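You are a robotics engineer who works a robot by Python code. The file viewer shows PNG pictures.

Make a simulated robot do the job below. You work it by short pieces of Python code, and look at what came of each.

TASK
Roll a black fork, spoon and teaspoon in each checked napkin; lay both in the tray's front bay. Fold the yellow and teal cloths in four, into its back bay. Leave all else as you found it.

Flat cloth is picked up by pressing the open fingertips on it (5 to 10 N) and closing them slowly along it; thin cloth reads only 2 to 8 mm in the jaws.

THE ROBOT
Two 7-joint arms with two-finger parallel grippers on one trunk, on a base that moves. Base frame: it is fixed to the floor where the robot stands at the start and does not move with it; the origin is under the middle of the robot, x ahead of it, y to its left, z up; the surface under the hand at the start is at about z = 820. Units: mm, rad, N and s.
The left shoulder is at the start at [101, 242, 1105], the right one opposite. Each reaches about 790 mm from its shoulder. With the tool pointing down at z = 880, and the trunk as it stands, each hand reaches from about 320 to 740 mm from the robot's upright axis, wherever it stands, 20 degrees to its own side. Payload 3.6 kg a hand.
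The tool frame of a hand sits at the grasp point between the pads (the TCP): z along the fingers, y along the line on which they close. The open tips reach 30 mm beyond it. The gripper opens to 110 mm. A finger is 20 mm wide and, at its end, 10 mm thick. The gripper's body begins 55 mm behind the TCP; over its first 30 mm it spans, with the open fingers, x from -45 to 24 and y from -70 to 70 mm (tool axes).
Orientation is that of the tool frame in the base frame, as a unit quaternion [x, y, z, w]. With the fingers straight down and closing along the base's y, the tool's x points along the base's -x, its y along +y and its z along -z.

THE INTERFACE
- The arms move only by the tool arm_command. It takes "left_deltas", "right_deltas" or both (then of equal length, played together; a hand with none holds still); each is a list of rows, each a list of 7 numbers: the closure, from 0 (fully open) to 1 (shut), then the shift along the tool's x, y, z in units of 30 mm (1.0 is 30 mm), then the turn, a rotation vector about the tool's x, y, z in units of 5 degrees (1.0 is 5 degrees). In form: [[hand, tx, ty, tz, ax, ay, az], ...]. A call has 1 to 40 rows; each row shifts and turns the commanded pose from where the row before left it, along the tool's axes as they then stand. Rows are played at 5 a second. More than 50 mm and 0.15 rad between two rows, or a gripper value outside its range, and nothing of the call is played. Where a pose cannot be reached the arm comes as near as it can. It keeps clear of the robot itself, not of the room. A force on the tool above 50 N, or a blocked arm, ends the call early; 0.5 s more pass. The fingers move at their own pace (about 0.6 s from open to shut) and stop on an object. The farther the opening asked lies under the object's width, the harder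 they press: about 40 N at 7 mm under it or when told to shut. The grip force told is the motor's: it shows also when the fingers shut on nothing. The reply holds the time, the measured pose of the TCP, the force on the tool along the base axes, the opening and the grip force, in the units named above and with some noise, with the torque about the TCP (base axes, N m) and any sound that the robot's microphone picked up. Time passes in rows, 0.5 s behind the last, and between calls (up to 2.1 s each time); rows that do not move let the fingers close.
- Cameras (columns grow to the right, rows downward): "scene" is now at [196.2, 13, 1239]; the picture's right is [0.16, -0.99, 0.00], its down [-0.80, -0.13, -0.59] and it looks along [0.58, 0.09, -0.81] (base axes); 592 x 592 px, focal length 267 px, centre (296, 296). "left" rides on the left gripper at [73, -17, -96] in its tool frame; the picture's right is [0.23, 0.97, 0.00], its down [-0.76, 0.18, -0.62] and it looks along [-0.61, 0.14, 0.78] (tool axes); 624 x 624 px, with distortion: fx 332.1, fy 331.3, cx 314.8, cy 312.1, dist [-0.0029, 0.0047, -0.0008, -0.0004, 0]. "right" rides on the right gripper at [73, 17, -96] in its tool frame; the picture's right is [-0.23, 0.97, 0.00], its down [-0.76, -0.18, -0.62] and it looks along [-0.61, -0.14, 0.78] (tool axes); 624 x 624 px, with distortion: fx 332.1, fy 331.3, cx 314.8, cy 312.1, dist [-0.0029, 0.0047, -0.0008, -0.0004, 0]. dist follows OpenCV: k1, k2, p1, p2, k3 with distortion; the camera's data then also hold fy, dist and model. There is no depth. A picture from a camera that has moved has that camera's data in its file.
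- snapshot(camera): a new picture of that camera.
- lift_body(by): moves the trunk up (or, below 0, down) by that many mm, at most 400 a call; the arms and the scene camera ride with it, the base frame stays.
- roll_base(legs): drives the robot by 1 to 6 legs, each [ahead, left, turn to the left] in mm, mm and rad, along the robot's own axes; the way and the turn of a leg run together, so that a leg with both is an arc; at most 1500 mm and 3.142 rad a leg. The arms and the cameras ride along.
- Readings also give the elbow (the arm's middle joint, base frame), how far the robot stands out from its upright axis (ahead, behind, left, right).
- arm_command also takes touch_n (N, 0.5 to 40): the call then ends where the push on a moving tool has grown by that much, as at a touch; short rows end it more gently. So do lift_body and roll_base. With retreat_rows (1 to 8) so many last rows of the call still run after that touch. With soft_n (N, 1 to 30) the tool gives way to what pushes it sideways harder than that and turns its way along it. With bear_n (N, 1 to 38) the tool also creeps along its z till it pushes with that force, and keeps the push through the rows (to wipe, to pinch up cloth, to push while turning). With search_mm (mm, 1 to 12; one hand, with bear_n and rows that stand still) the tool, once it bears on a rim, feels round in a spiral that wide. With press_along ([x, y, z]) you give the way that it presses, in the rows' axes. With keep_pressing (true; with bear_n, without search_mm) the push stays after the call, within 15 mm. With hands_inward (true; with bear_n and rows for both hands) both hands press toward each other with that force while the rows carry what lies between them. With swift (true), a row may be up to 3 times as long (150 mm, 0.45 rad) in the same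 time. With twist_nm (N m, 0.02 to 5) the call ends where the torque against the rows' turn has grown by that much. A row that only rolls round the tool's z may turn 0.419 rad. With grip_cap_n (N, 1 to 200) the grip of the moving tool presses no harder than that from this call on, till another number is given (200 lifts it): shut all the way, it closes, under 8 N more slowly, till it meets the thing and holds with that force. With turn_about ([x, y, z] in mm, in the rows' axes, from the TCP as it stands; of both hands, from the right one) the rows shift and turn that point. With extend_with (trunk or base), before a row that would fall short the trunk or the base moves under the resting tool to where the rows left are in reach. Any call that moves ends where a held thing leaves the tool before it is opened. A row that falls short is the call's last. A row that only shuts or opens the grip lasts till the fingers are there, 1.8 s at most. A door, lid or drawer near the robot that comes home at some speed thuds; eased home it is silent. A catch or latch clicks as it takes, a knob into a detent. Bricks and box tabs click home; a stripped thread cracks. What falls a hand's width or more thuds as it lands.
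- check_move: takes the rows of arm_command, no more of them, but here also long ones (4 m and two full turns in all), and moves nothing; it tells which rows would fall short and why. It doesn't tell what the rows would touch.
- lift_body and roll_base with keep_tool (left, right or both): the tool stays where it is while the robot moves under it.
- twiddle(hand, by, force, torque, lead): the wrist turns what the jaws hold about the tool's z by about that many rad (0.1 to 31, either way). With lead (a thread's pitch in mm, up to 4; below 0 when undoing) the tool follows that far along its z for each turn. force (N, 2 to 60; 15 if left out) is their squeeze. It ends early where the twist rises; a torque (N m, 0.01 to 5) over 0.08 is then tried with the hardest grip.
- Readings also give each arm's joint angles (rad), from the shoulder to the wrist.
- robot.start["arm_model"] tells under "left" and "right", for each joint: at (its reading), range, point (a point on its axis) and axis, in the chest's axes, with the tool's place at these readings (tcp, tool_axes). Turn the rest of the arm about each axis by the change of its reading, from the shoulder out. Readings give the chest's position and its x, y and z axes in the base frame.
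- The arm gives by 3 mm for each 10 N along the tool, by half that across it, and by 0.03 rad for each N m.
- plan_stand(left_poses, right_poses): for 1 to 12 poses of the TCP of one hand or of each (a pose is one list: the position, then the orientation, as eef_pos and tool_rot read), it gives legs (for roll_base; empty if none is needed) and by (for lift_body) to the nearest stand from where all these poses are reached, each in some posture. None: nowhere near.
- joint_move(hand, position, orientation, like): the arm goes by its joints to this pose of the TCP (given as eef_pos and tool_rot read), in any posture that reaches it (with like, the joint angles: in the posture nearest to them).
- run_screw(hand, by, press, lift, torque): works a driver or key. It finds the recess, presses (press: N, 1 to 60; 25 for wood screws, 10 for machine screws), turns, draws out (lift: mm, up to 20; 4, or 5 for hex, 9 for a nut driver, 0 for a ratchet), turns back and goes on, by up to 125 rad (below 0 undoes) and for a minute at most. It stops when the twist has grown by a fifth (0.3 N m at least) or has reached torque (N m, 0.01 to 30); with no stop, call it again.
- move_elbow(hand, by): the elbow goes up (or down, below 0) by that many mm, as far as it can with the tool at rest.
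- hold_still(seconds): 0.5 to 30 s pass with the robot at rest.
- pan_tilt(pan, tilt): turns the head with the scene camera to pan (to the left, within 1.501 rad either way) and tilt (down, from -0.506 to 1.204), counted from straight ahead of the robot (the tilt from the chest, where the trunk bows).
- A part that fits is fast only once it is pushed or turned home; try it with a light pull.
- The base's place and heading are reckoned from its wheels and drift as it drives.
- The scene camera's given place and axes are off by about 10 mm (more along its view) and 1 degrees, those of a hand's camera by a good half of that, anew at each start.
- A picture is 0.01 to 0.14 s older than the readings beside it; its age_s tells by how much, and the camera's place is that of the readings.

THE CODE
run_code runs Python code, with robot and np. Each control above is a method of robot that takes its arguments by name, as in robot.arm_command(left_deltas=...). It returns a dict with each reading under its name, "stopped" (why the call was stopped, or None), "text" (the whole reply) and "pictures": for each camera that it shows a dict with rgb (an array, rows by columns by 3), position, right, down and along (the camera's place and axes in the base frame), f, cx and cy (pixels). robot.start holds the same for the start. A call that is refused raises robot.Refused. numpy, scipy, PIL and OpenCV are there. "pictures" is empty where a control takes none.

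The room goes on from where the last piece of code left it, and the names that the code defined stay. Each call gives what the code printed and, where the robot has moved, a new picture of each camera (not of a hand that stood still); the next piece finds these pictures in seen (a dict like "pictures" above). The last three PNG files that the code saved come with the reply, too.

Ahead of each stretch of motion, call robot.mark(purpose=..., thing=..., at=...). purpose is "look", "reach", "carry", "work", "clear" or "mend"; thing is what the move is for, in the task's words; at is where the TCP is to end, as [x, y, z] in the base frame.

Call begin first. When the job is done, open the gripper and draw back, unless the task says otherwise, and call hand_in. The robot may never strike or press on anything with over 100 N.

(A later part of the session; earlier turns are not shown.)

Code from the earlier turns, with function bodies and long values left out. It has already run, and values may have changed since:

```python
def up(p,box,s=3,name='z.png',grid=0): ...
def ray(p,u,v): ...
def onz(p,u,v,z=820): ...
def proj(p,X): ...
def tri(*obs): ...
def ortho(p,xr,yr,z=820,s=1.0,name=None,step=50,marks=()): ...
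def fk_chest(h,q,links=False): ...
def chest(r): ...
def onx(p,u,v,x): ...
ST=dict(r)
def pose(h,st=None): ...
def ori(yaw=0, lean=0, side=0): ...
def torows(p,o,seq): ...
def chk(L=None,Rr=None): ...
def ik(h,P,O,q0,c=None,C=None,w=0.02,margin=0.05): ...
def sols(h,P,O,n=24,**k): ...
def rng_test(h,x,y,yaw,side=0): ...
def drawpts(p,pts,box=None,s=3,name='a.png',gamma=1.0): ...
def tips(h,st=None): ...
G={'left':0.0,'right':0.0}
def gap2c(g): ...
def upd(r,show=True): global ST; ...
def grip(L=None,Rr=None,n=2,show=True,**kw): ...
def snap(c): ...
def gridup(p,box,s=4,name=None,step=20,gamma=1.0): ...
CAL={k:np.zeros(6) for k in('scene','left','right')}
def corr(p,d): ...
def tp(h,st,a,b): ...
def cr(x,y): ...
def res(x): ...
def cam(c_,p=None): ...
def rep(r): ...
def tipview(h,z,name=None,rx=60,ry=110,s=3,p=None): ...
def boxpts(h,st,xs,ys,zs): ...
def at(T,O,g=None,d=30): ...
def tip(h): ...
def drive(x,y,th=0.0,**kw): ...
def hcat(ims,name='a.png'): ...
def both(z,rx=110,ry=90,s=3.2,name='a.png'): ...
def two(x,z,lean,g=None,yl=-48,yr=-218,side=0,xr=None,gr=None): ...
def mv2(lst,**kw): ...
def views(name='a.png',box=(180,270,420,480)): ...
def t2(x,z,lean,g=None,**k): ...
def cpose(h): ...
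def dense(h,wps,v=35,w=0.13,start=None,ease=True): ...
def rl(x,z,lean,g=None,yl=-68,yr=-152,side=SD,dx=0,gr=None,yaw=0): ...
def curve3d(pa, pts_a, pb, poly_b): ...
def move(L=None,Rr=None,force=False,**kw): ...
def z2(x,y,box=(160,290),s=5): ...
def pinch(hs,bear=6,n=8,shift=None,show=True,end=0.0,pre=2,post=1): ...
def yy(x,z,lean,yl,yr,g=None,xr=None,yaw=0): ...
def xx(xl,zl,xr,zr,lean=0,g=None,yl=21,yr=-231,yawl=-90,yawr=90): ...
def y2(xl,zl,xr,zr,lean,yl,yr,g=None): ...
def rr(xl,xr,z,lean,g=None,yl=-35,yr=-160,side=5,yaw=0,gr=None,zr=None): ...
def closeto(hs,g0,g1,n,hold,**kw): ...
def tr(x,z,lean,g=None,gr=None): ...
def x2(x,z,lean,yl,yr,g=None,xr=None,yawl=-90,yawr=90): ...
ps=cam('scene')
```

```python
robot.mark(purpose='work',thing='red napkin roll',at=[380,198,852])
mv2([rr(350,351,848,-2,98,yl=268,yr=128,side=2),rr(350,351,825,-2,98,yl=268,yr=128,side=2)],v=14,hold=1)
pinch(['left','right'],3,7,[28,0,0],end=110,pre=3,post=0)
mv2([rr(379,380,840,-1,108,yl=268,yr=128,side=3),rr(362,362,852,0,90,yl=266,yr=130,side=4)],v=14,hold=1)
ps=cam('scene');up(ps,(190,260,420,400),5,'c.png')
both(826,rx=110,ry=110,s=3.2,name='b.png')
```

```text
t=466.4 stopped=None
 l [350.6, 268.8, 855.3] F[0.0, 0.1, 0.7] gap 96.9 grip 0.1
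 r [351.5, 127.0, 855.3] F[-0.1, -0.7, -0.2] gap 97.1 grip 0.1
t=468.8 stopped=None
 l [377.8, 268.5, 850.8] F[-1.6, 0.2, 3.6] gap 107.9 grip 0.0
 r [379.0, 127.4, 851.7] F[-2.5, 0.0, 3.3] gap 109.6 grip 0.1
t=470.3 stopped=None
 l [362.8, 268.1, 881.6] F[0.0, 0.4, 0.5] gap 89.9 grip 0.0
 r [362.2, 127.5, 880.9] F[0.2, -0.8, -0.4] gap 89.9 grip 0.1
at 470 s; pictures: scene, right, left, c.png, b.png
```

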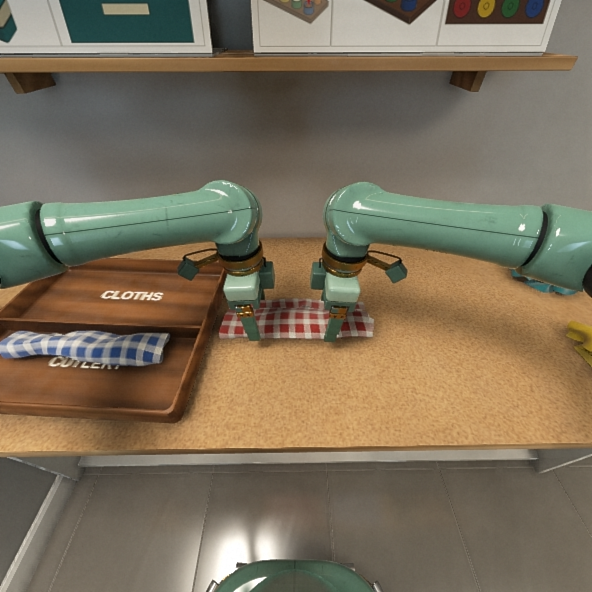

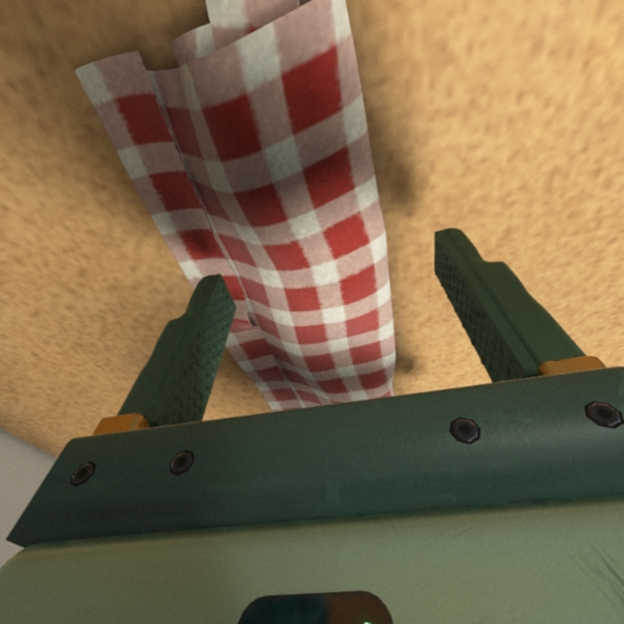

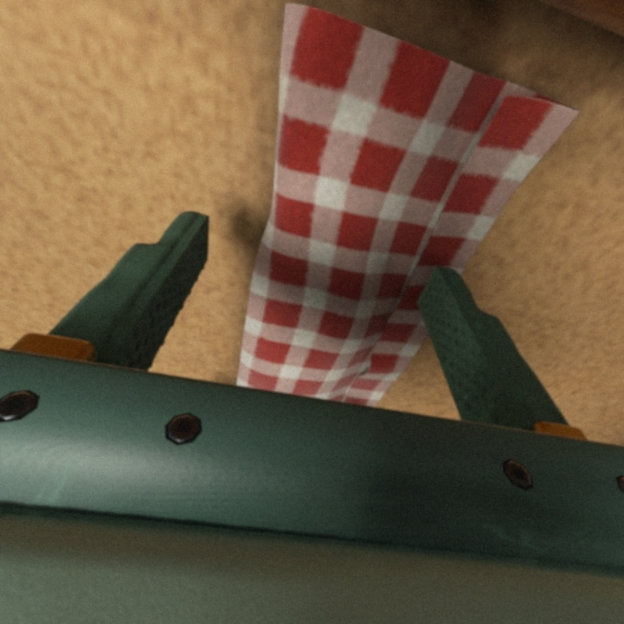

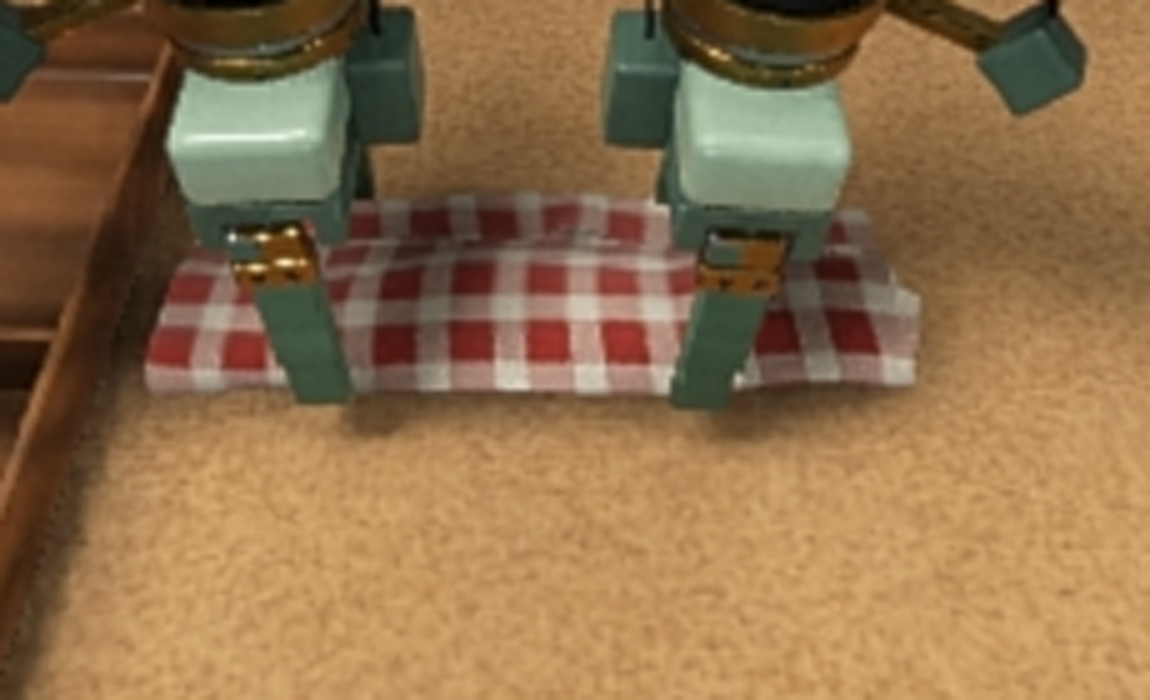

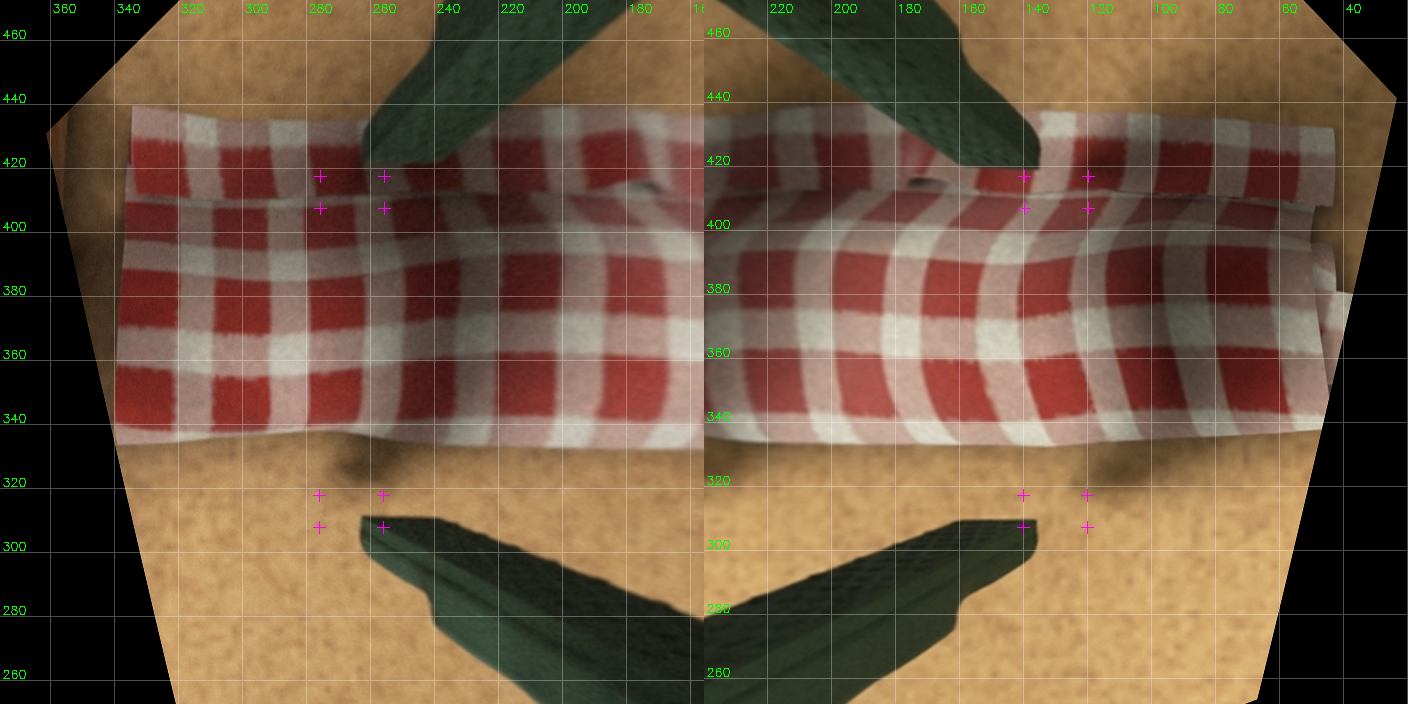

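```python
robot.mark(purpose='reach',thing='red napkin roll',at=[362,197,851])
mv2([rr(361,362,838,0,76,yl=264,yr=131,side=4),rr(361,362,824,0,76,yl=264,yr=131,side=4)],v=12,hold=1)
if abs(ST['left_contact_force'][2])<2.5 and abs(ST['right_contact_force'][2])<2.5:
    mv2([rr(361,362,821,0,76,yl=264,yr=131,side=4)],v=5,show=False)
    closeto(['left','right'],76,0,11,3,grip_cap_n=13)
ps=cam('scene');up(ps,(190,260,420,400),5,'c.png')
pr=cam('right');pl=cam('left');hcat([drawpts(pl,[],(130,0,540,420),2,None,0.7),drawpts(pr,[],(100,0,510,420),2,None,0.7)],'b.png')
```

```text
t=471.9 stopped=None
 l [360.8, 266.4, 854.4] F[-0.2, 0.4, 0.5] gap 76.6 grip 0.0
 r [362.3, 128.9, 853.8] F[0.3, -0.6, -0.2] gap 75.1 grip 0.1
t=477.7 stopped=stopped in row 7 (left hand): the held thing left the tool; the commanded pose is now the measured one
 l [361.2, 265.6, 851.1] F[0.3, 0.1, 1.1] gap 27.0 grip 0.9
 r [362.1, 128.9, 852.9] F[-0.9, -0.7, 1.6] gap 28.1 grip 3.5
at 478 s; pictures: scene, right, left, c.png, b.png
```

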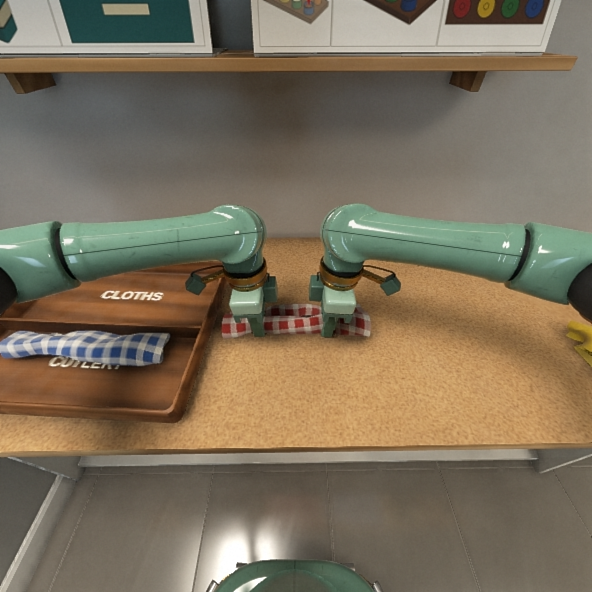

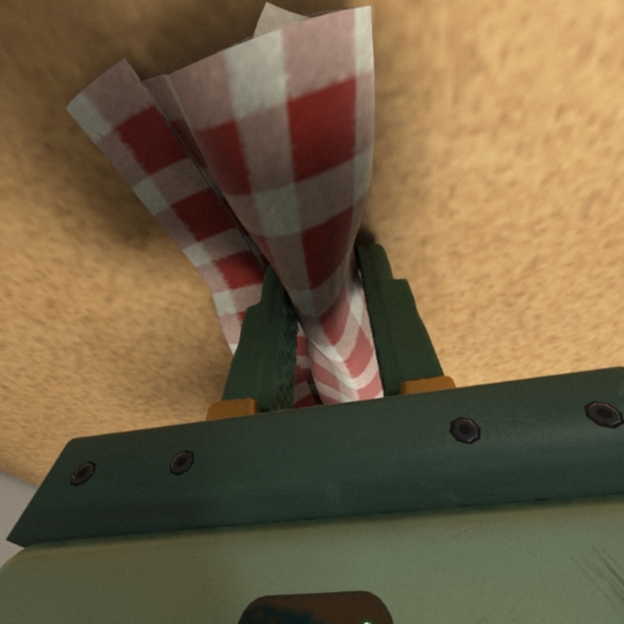

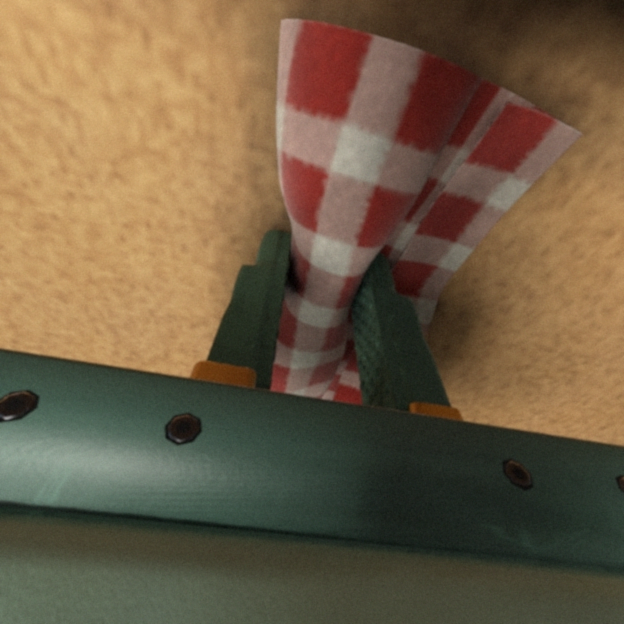

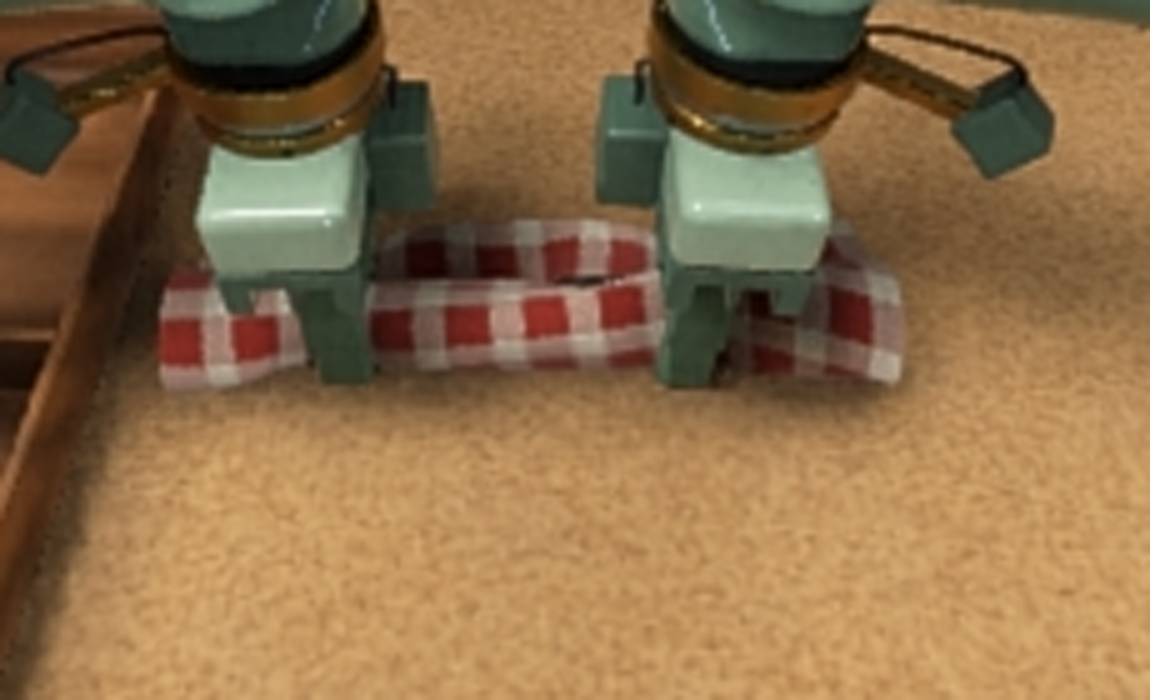

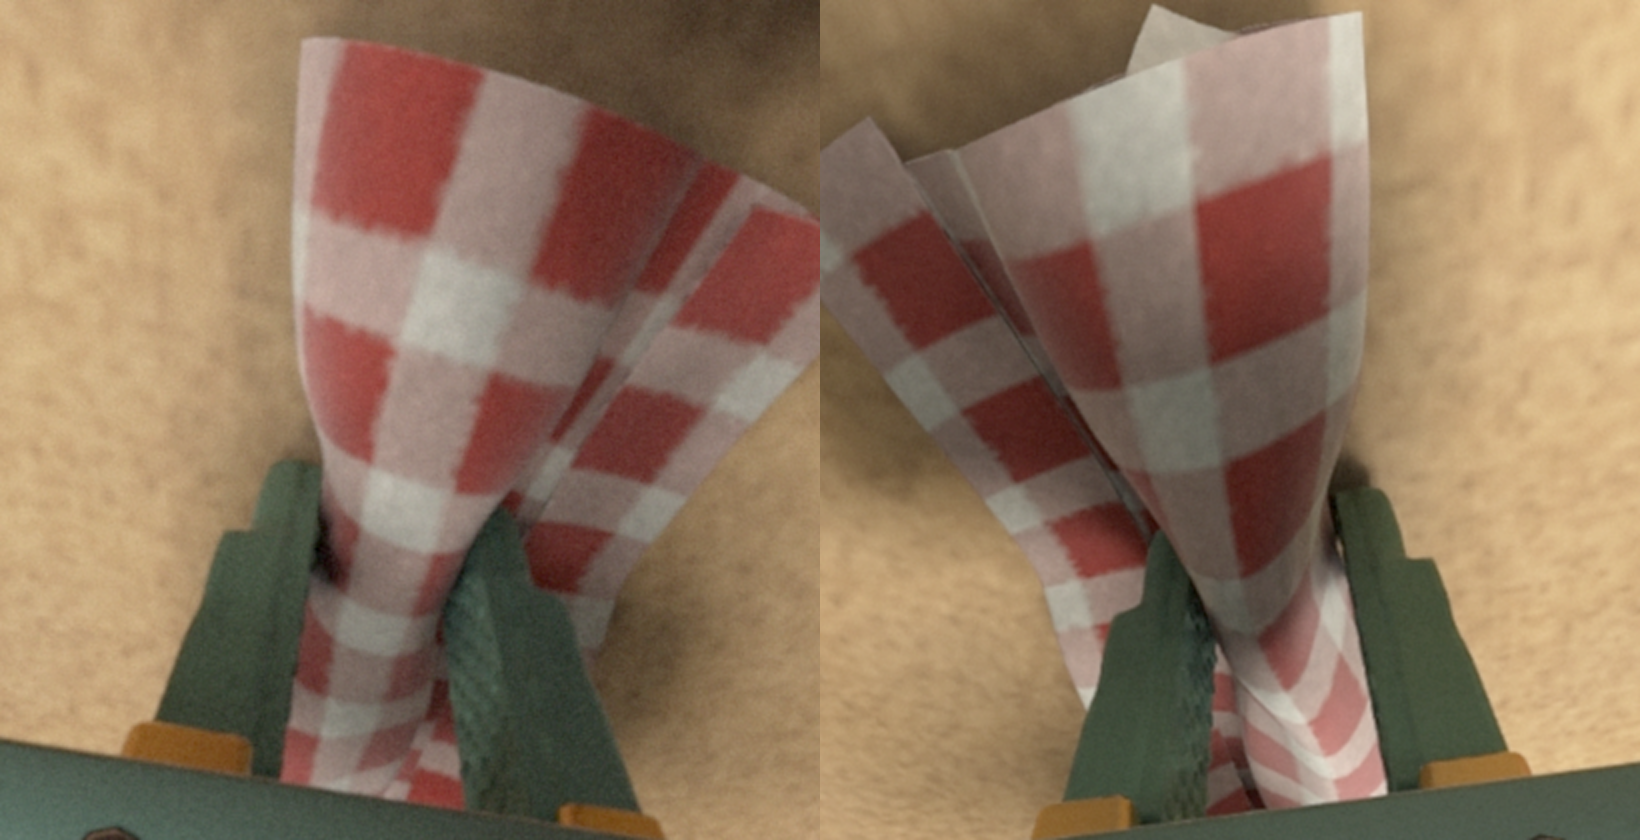

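```python
G['left']=gap2c(26);G['right']=gap2c(26)
closeto(['left','right'],26,0,4,3,grip_cap_n=13)
ps=cam('scene');up(ps,(190,260,420,400),5,'c.png')
pr=cam('right');pl=cam('left');hcat([drawpts(pl,[],(130,0,600,420),1.8,None,0.7),drawpts(pr,[],(40,0,510,420),1.8,None,0.7)],'b.png')
```

```text
t=479.5 stopped=None
 l [361.5, 265.5, 851.3] F[1.3, 0.3, 2.1] gap 24.9 grip 11.3
 r [362.2, 128.9, 853.5] F[-1.7, -1.0, 3.3] gap 26.4 grip 11.6
at 480 s; pictures: scene, c.png, b.png
```

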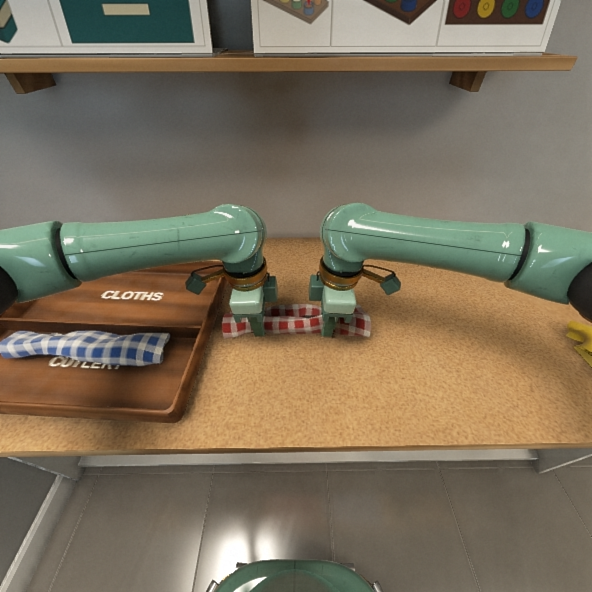

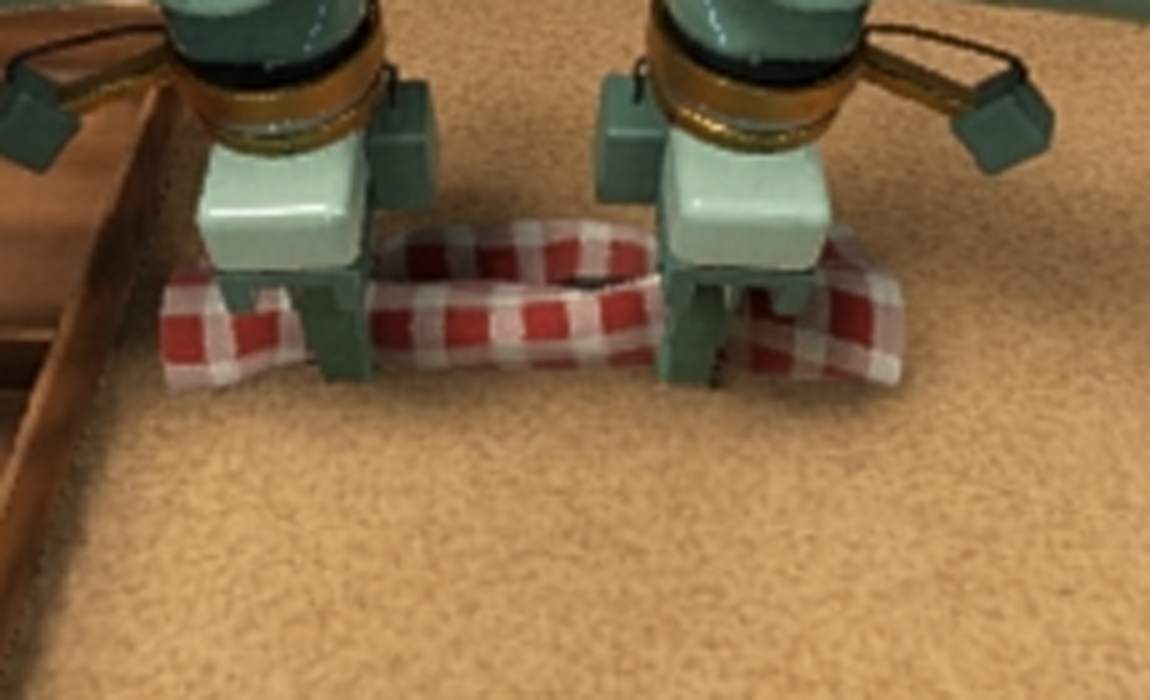

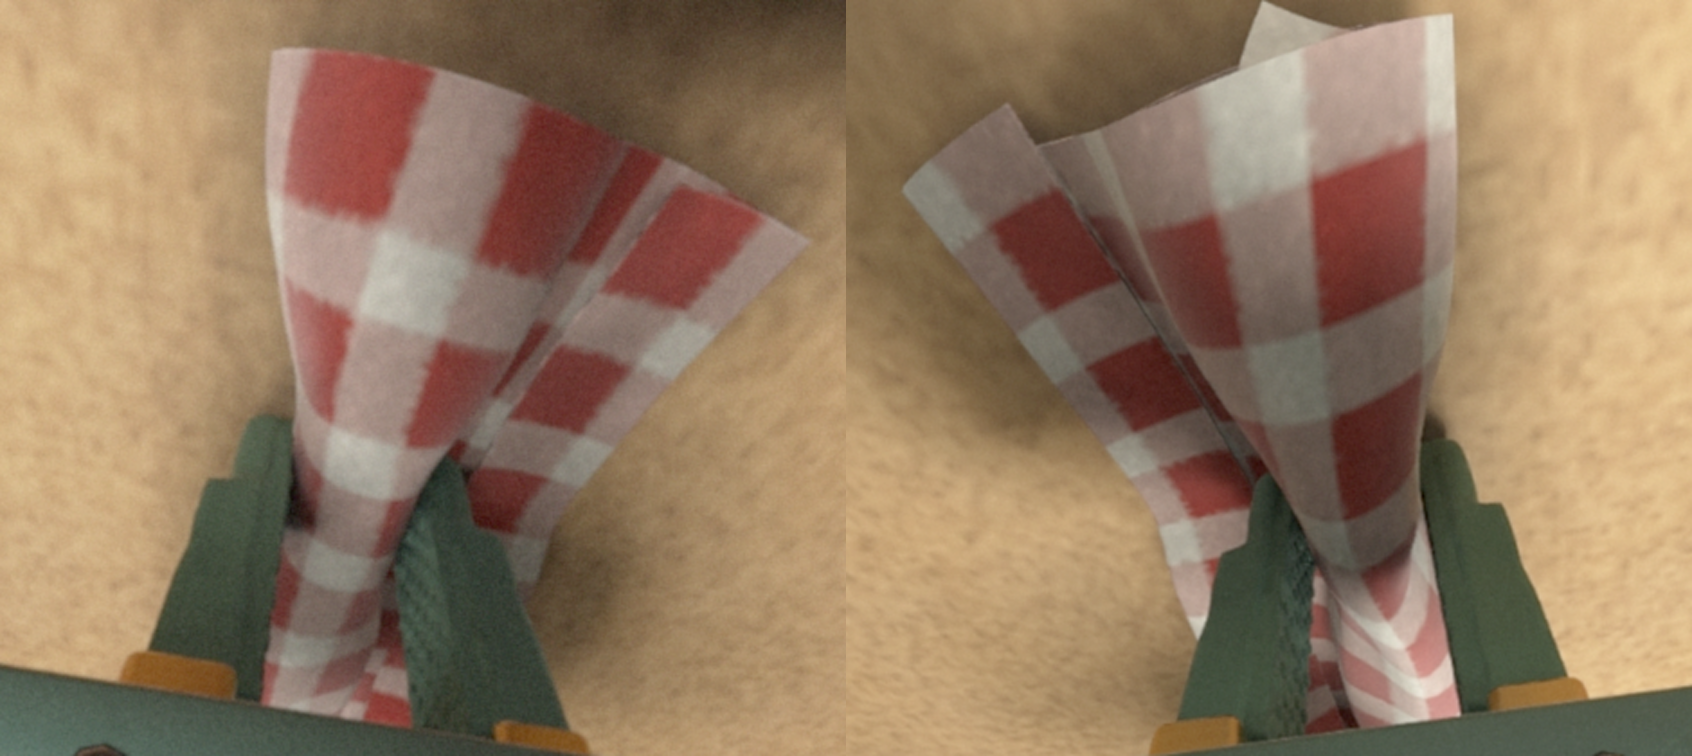

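```python
robot.mark(purpose='carry',thing='red napkin roll',at=[361,197,882])
mv2([rr(361,362,829,0,None,yl=264,yr=131,side=4),rr(361,362,852,0,None,yl=264,yr=131,side=4)],v=6,hold=4)
print(ST['left_mean force'],ST['right_mean force'])
ps=cam('scene');up(ps,(190,260,420,400),5,'c.png')
pr=cam('right');pl=cam('left');hcat([drawpts(pl,[],(130,0,600,420),1.8,None,0.7),drawpts(pr,[],(40,0,510,420),1.8,None,0.7)],'b.png')
```

```text
t=481.6 stopped=None
 l [361.1, 266.0, 882.1] F[0.2, 0.5, 0.4] gap 11.0 grip 13.4
 r [362.7, 128.6, 881.5] F[0.1, -0.7, -1.0] gap 13.3 grip 10.2
[0.14, 0.41, 0.44] [0.0, -0.7, -0.97]
at 482 s; pictures: scene, right, left, c.png, b.png
```

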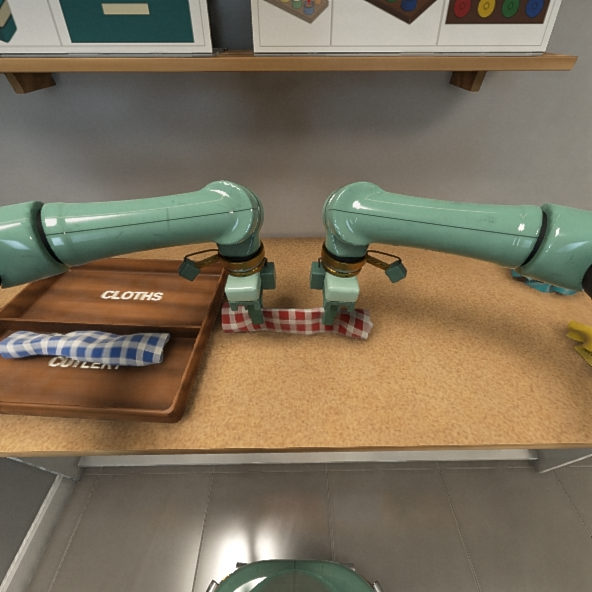

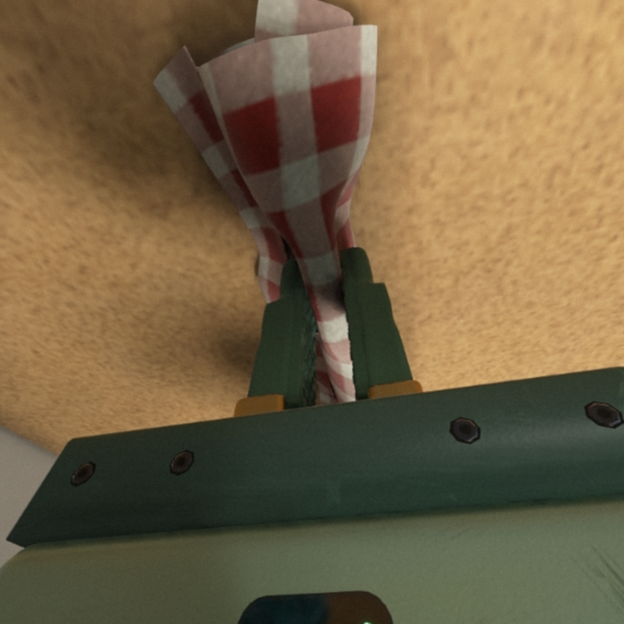

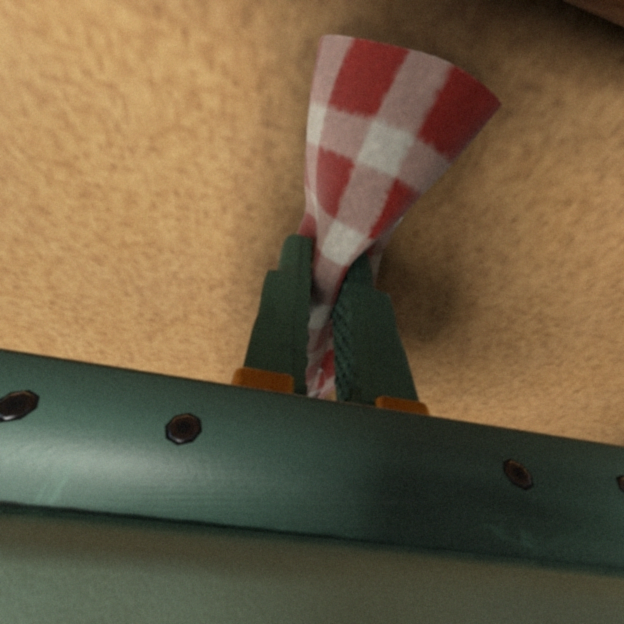

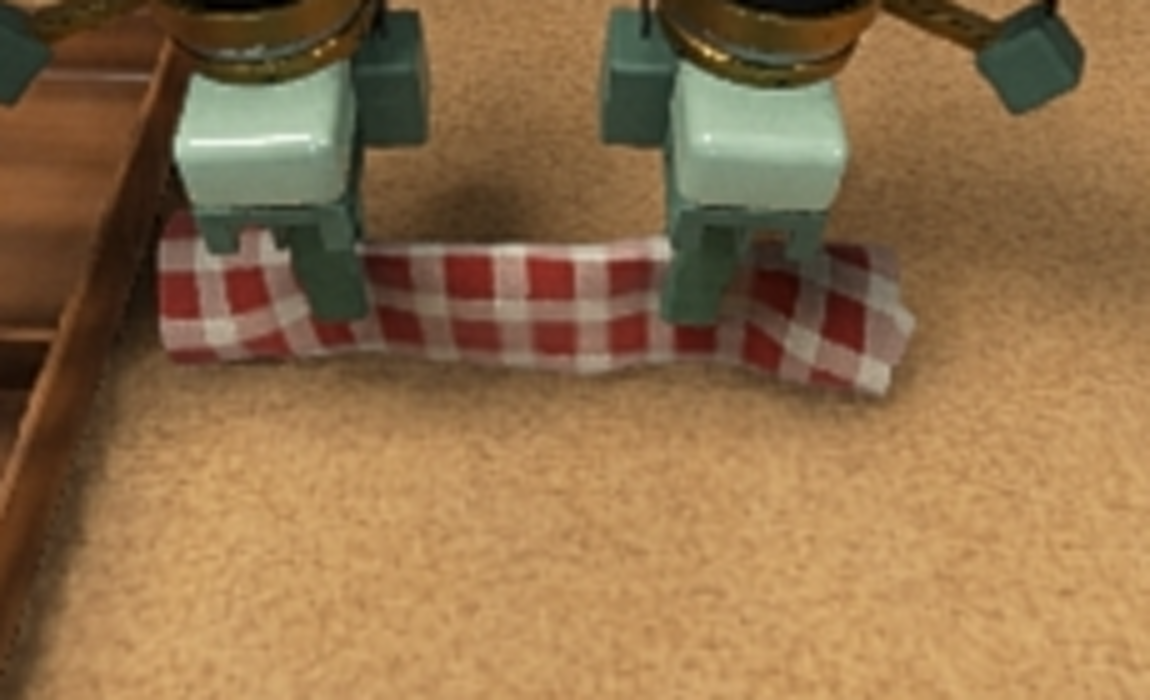

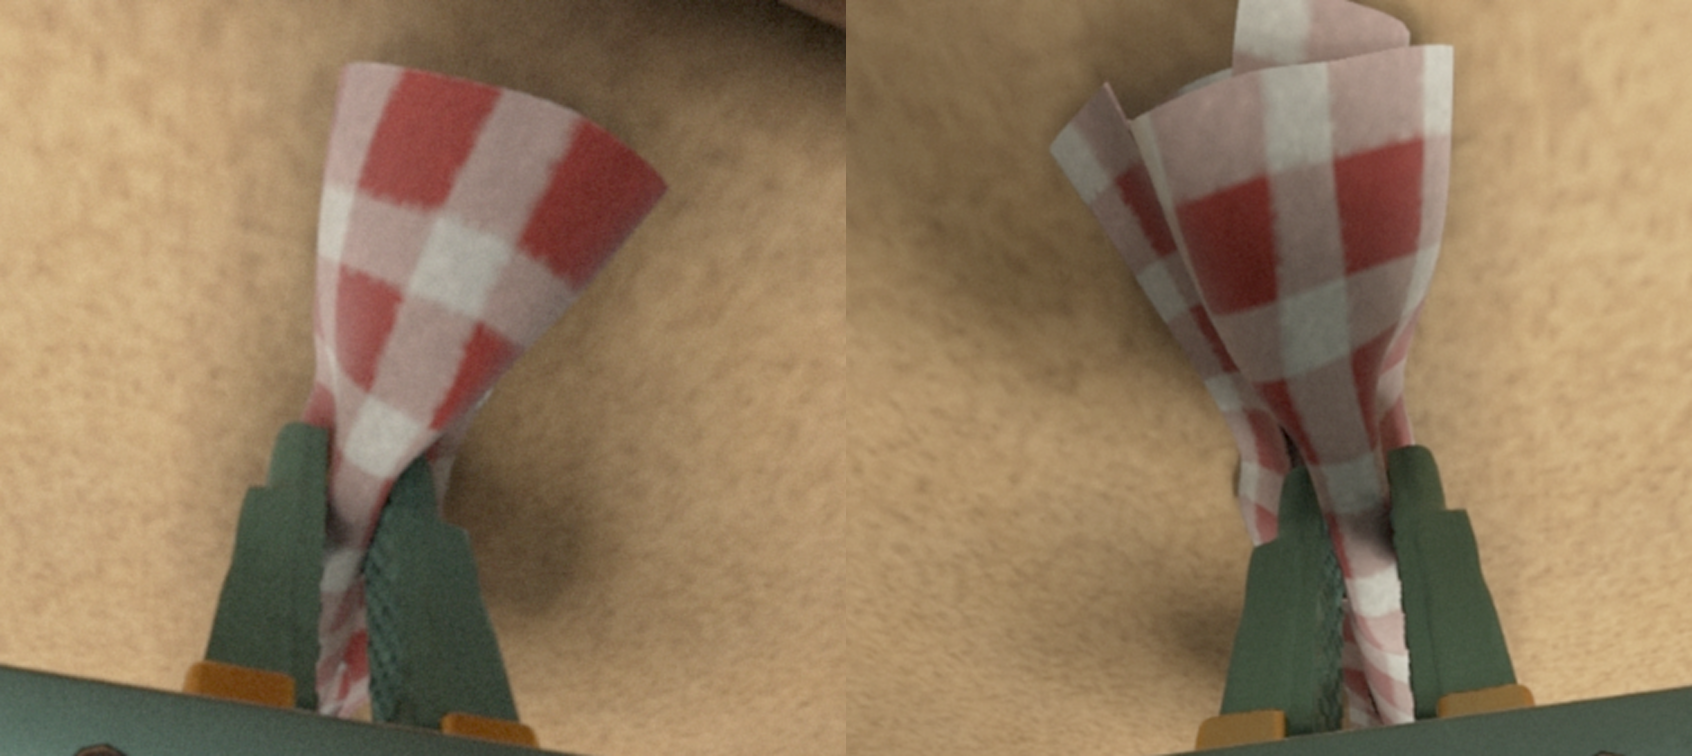

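```python
mv2([rr(361,362,870,0,None,yl=264,yr=131,side=4)],v=5,hold=4)
print(ST['left_mean force'],ST['right_mean force'])
ps=cam('scene');up(ps,(190,260,420,400),5,'c.png')
pr=cam('right');pl=cam('left');hcat([drawpts(pl,[],(130,0,600,420),1.8,None,0.7),drawpts(pr,[],(40,0,510,420),1.8,None,0.7)],'b.png')
```

```text
t=483.3 stopped=None
 l [360.9, 265.9, 900.1] F[-0.1, 0.4, 0.2] gap 11.0 grip 13.1
 r [361.2, 128.6, 899.9] F[0.0, -0.6, -1.2] gap 13.0 grip 11.3
[0.01, 0.29, 0.07] [0.0, -0.57, -1.23]
at 483 s; pictures: scene, right, left, c.png, b.png
```

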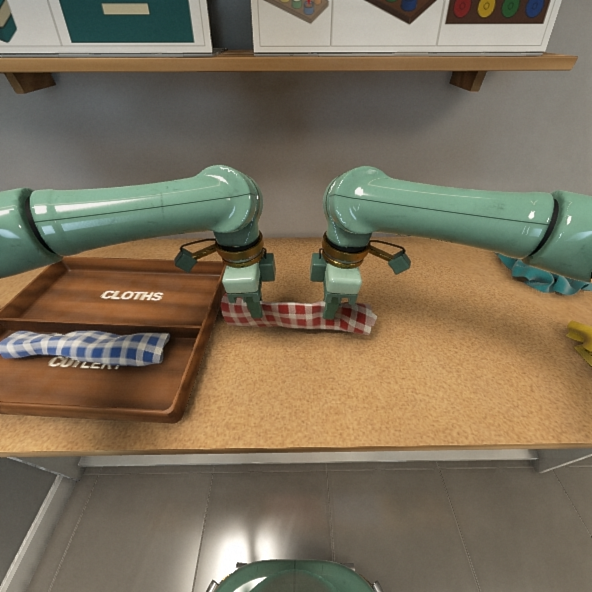

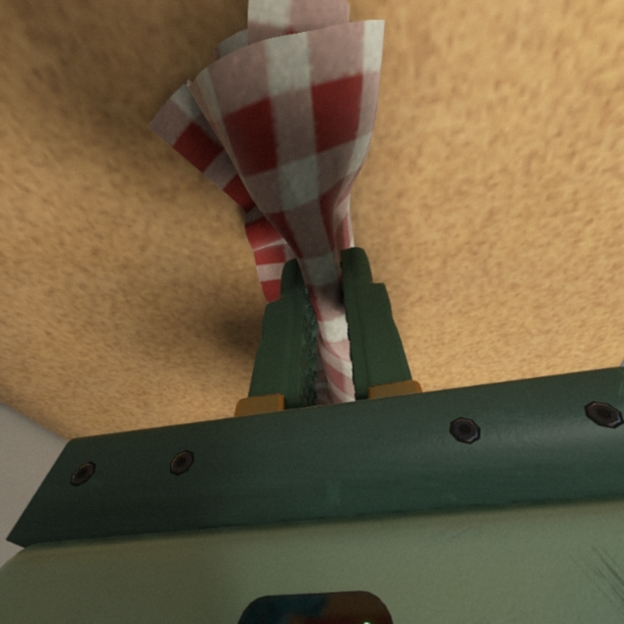

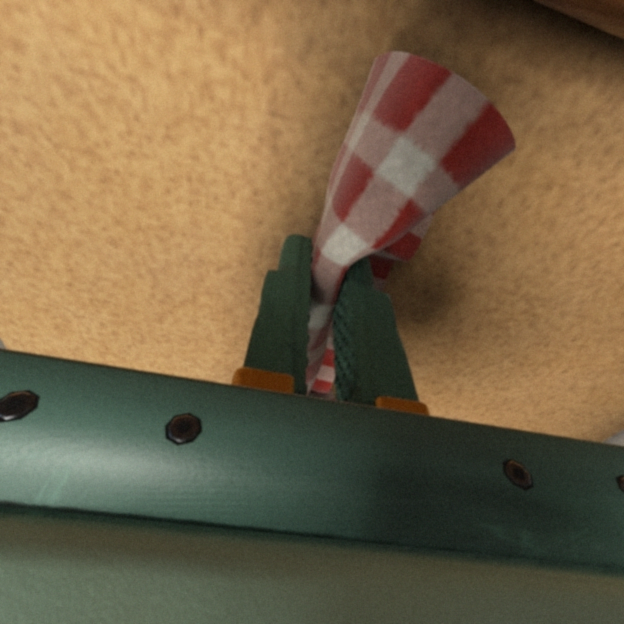

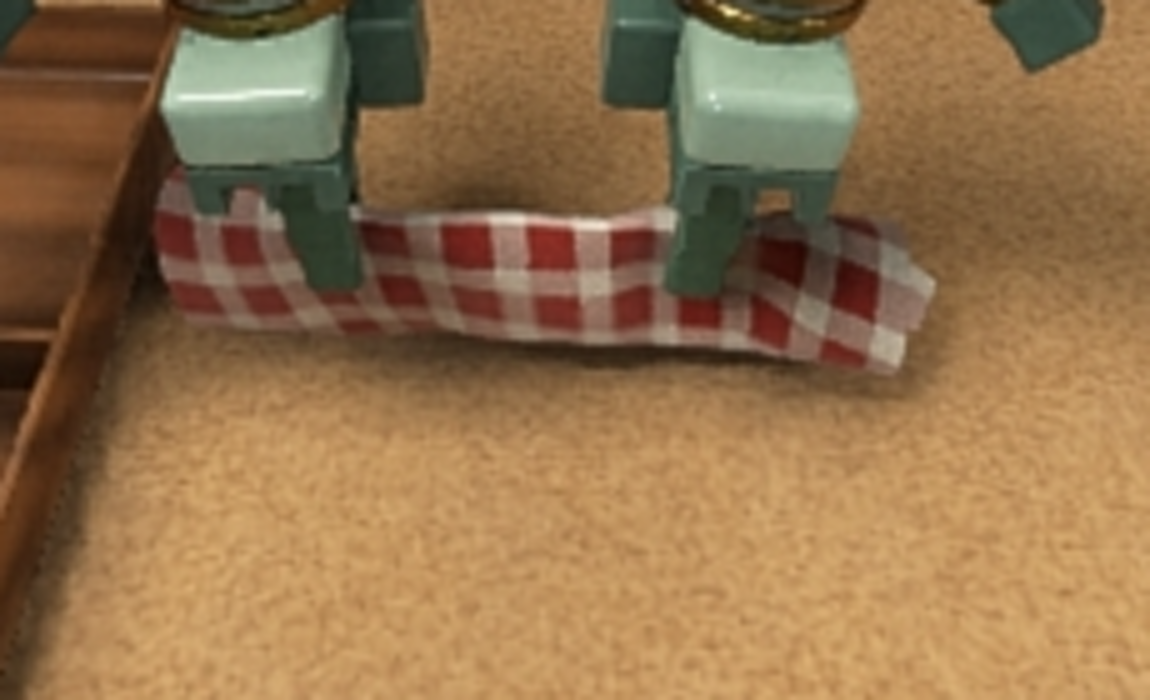

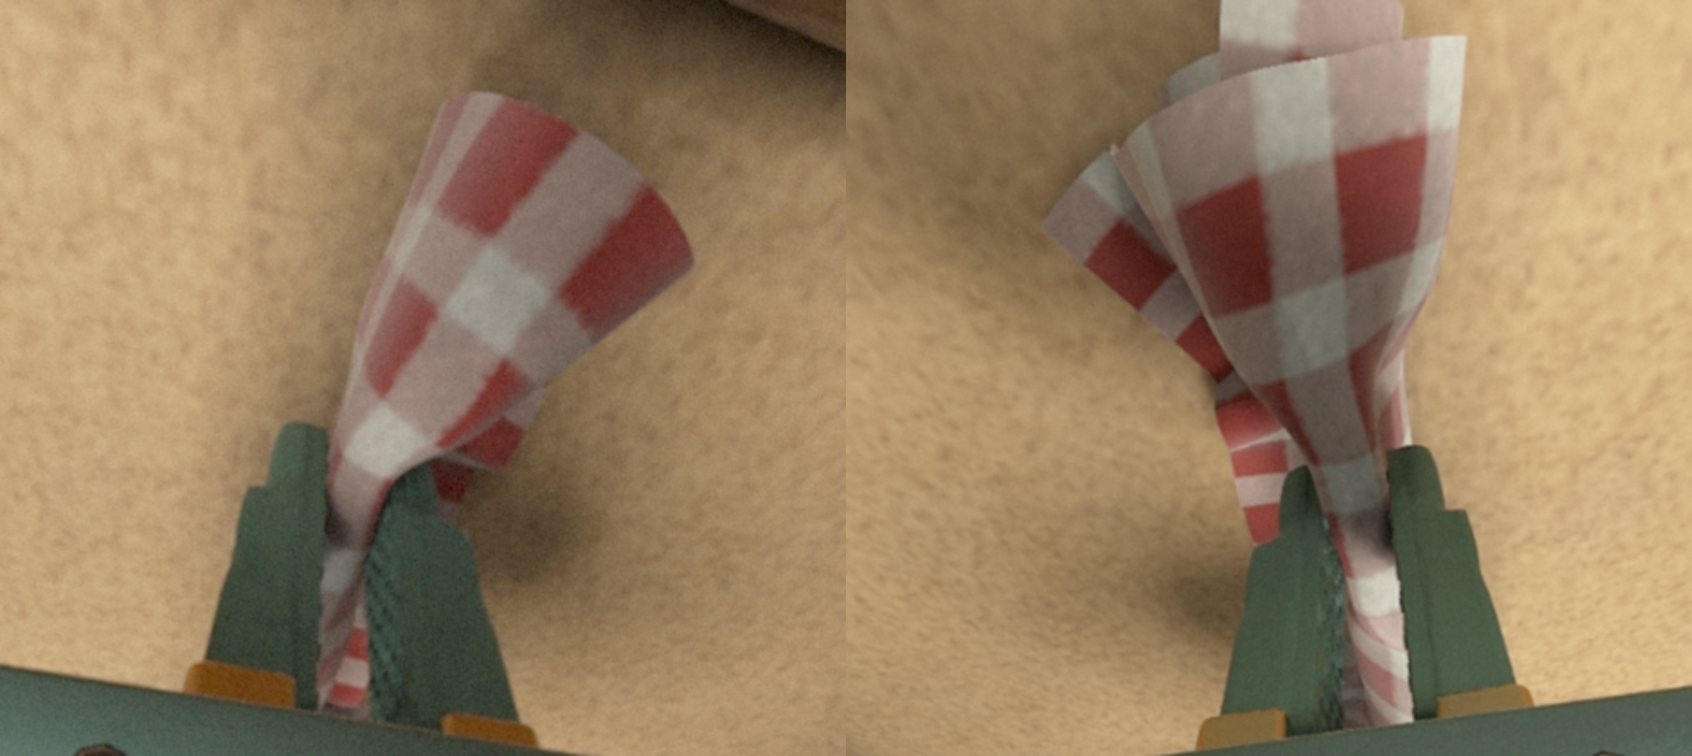

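```python
print(CAL)
s=cam('scene');l=cam('left');r=cam('right')
up(s,(0,0,592,592),2,'s.png'); hcat([l['rgb'],r['rgb']],'h.png')
```

```text
{'scene': array([ 6.00759485e+00,  7.76479878e-01,  4.79950996e+00, -9.56022344e-04,
       -3.03530512e-01, -1.25946541e-01]), 'left': array([-2.0061221 , -1.44009061, 10.79350195, -0.06591312, -0.57118694,
       -0.32709179]), 'right': array([-4.5576494 , -3.65305485,  2.27982754, -0.17528383, -0.3003108 ,
       -0.5519694 ])}
at 483 s; pictures: s.png, h.png
```

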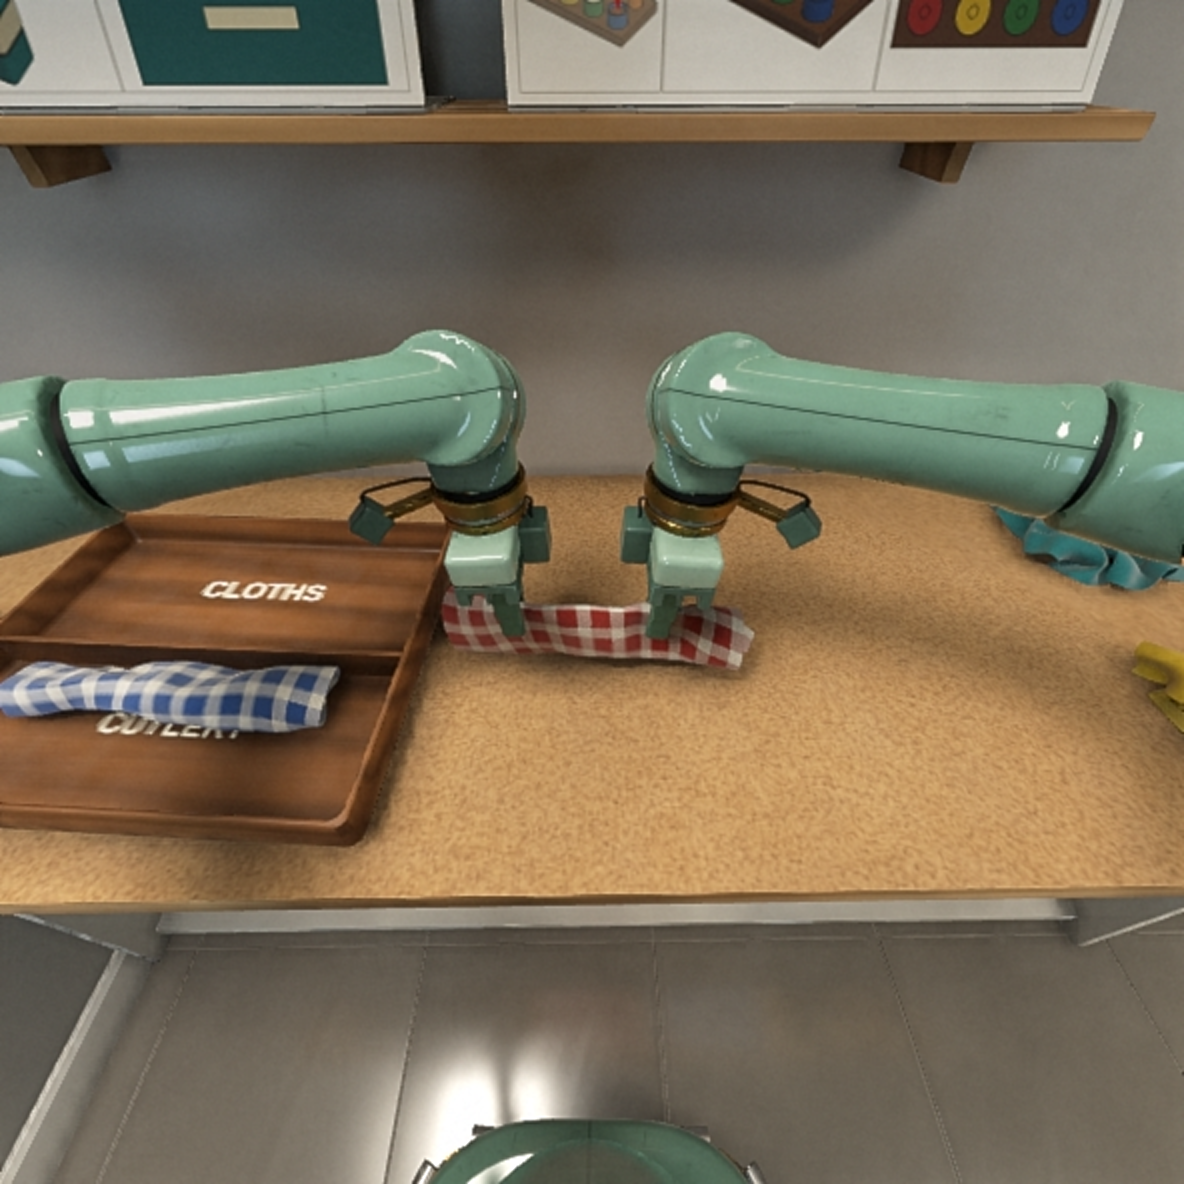

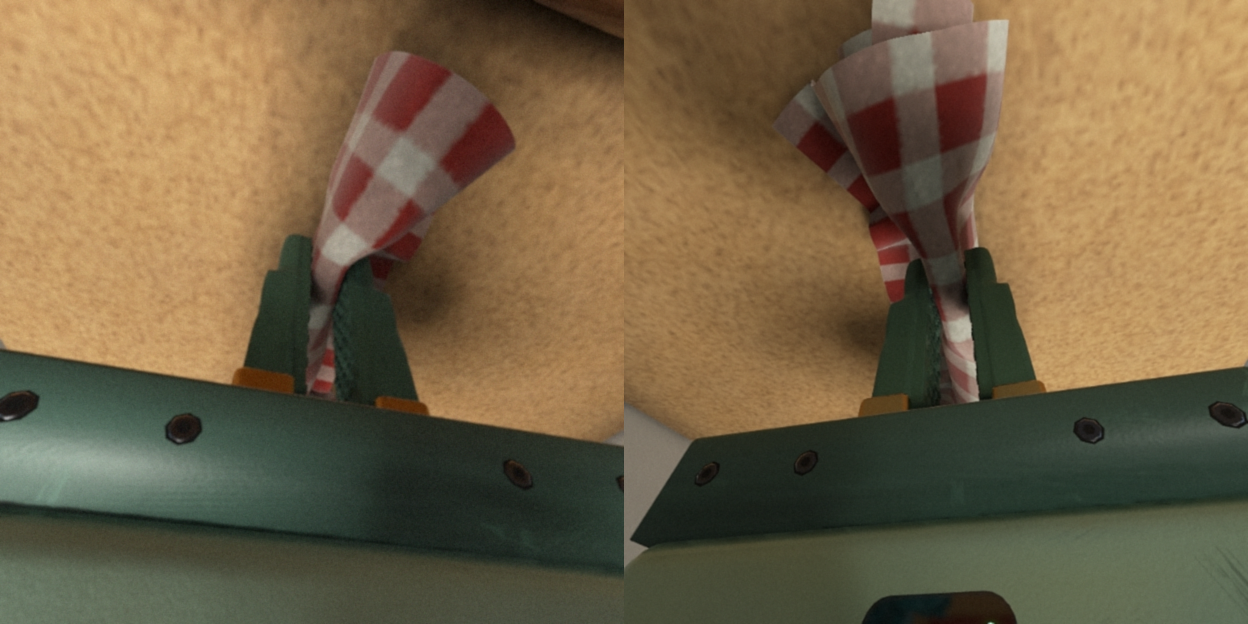

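```python
robot.mark(purpose='carry',thing='red checked napkin roll',at=[250,635,975])
r=mv2([rr(352,352,905,0,None,yl=264,yr=131,side=4),rr(275,275,945,0,None,yl=264,yr=131,side=4)],v=22)
print(r['stopped'])
if not r['stopped']:
    r=drive(-190,578,0.0)
s=cam('scene');l=cam('left');r_=cam('right')
up(s,(0,0,592,592),2,'s.png'); hcat([l['rgb'],r_['rgb']],'h.png')
```

```text
t=485.6 stopped=None
 l [274.4, 265.4, 975.3] F[0.4, -0.1, 0.4] gap 11.0 grip 11.8
 r [274.8, 129.5, 974.9] F[0.1, -0.2, -1.3] gap 13.0 grip 11.1
None
t=488.4 stopped=None
 l [252.2, 640.8, 975.4] F[0.3, -0.5, 0.4] gap 11.0 grip 12.0
 r [253.9, 504.5, 975.1] F[-0.1, -0.5, -1.1] gap 13.0 grip 11.8
[-192.9, 570.4, 0.009]
at 488 s; pictures: scene, right, left, s.png, h.png
```

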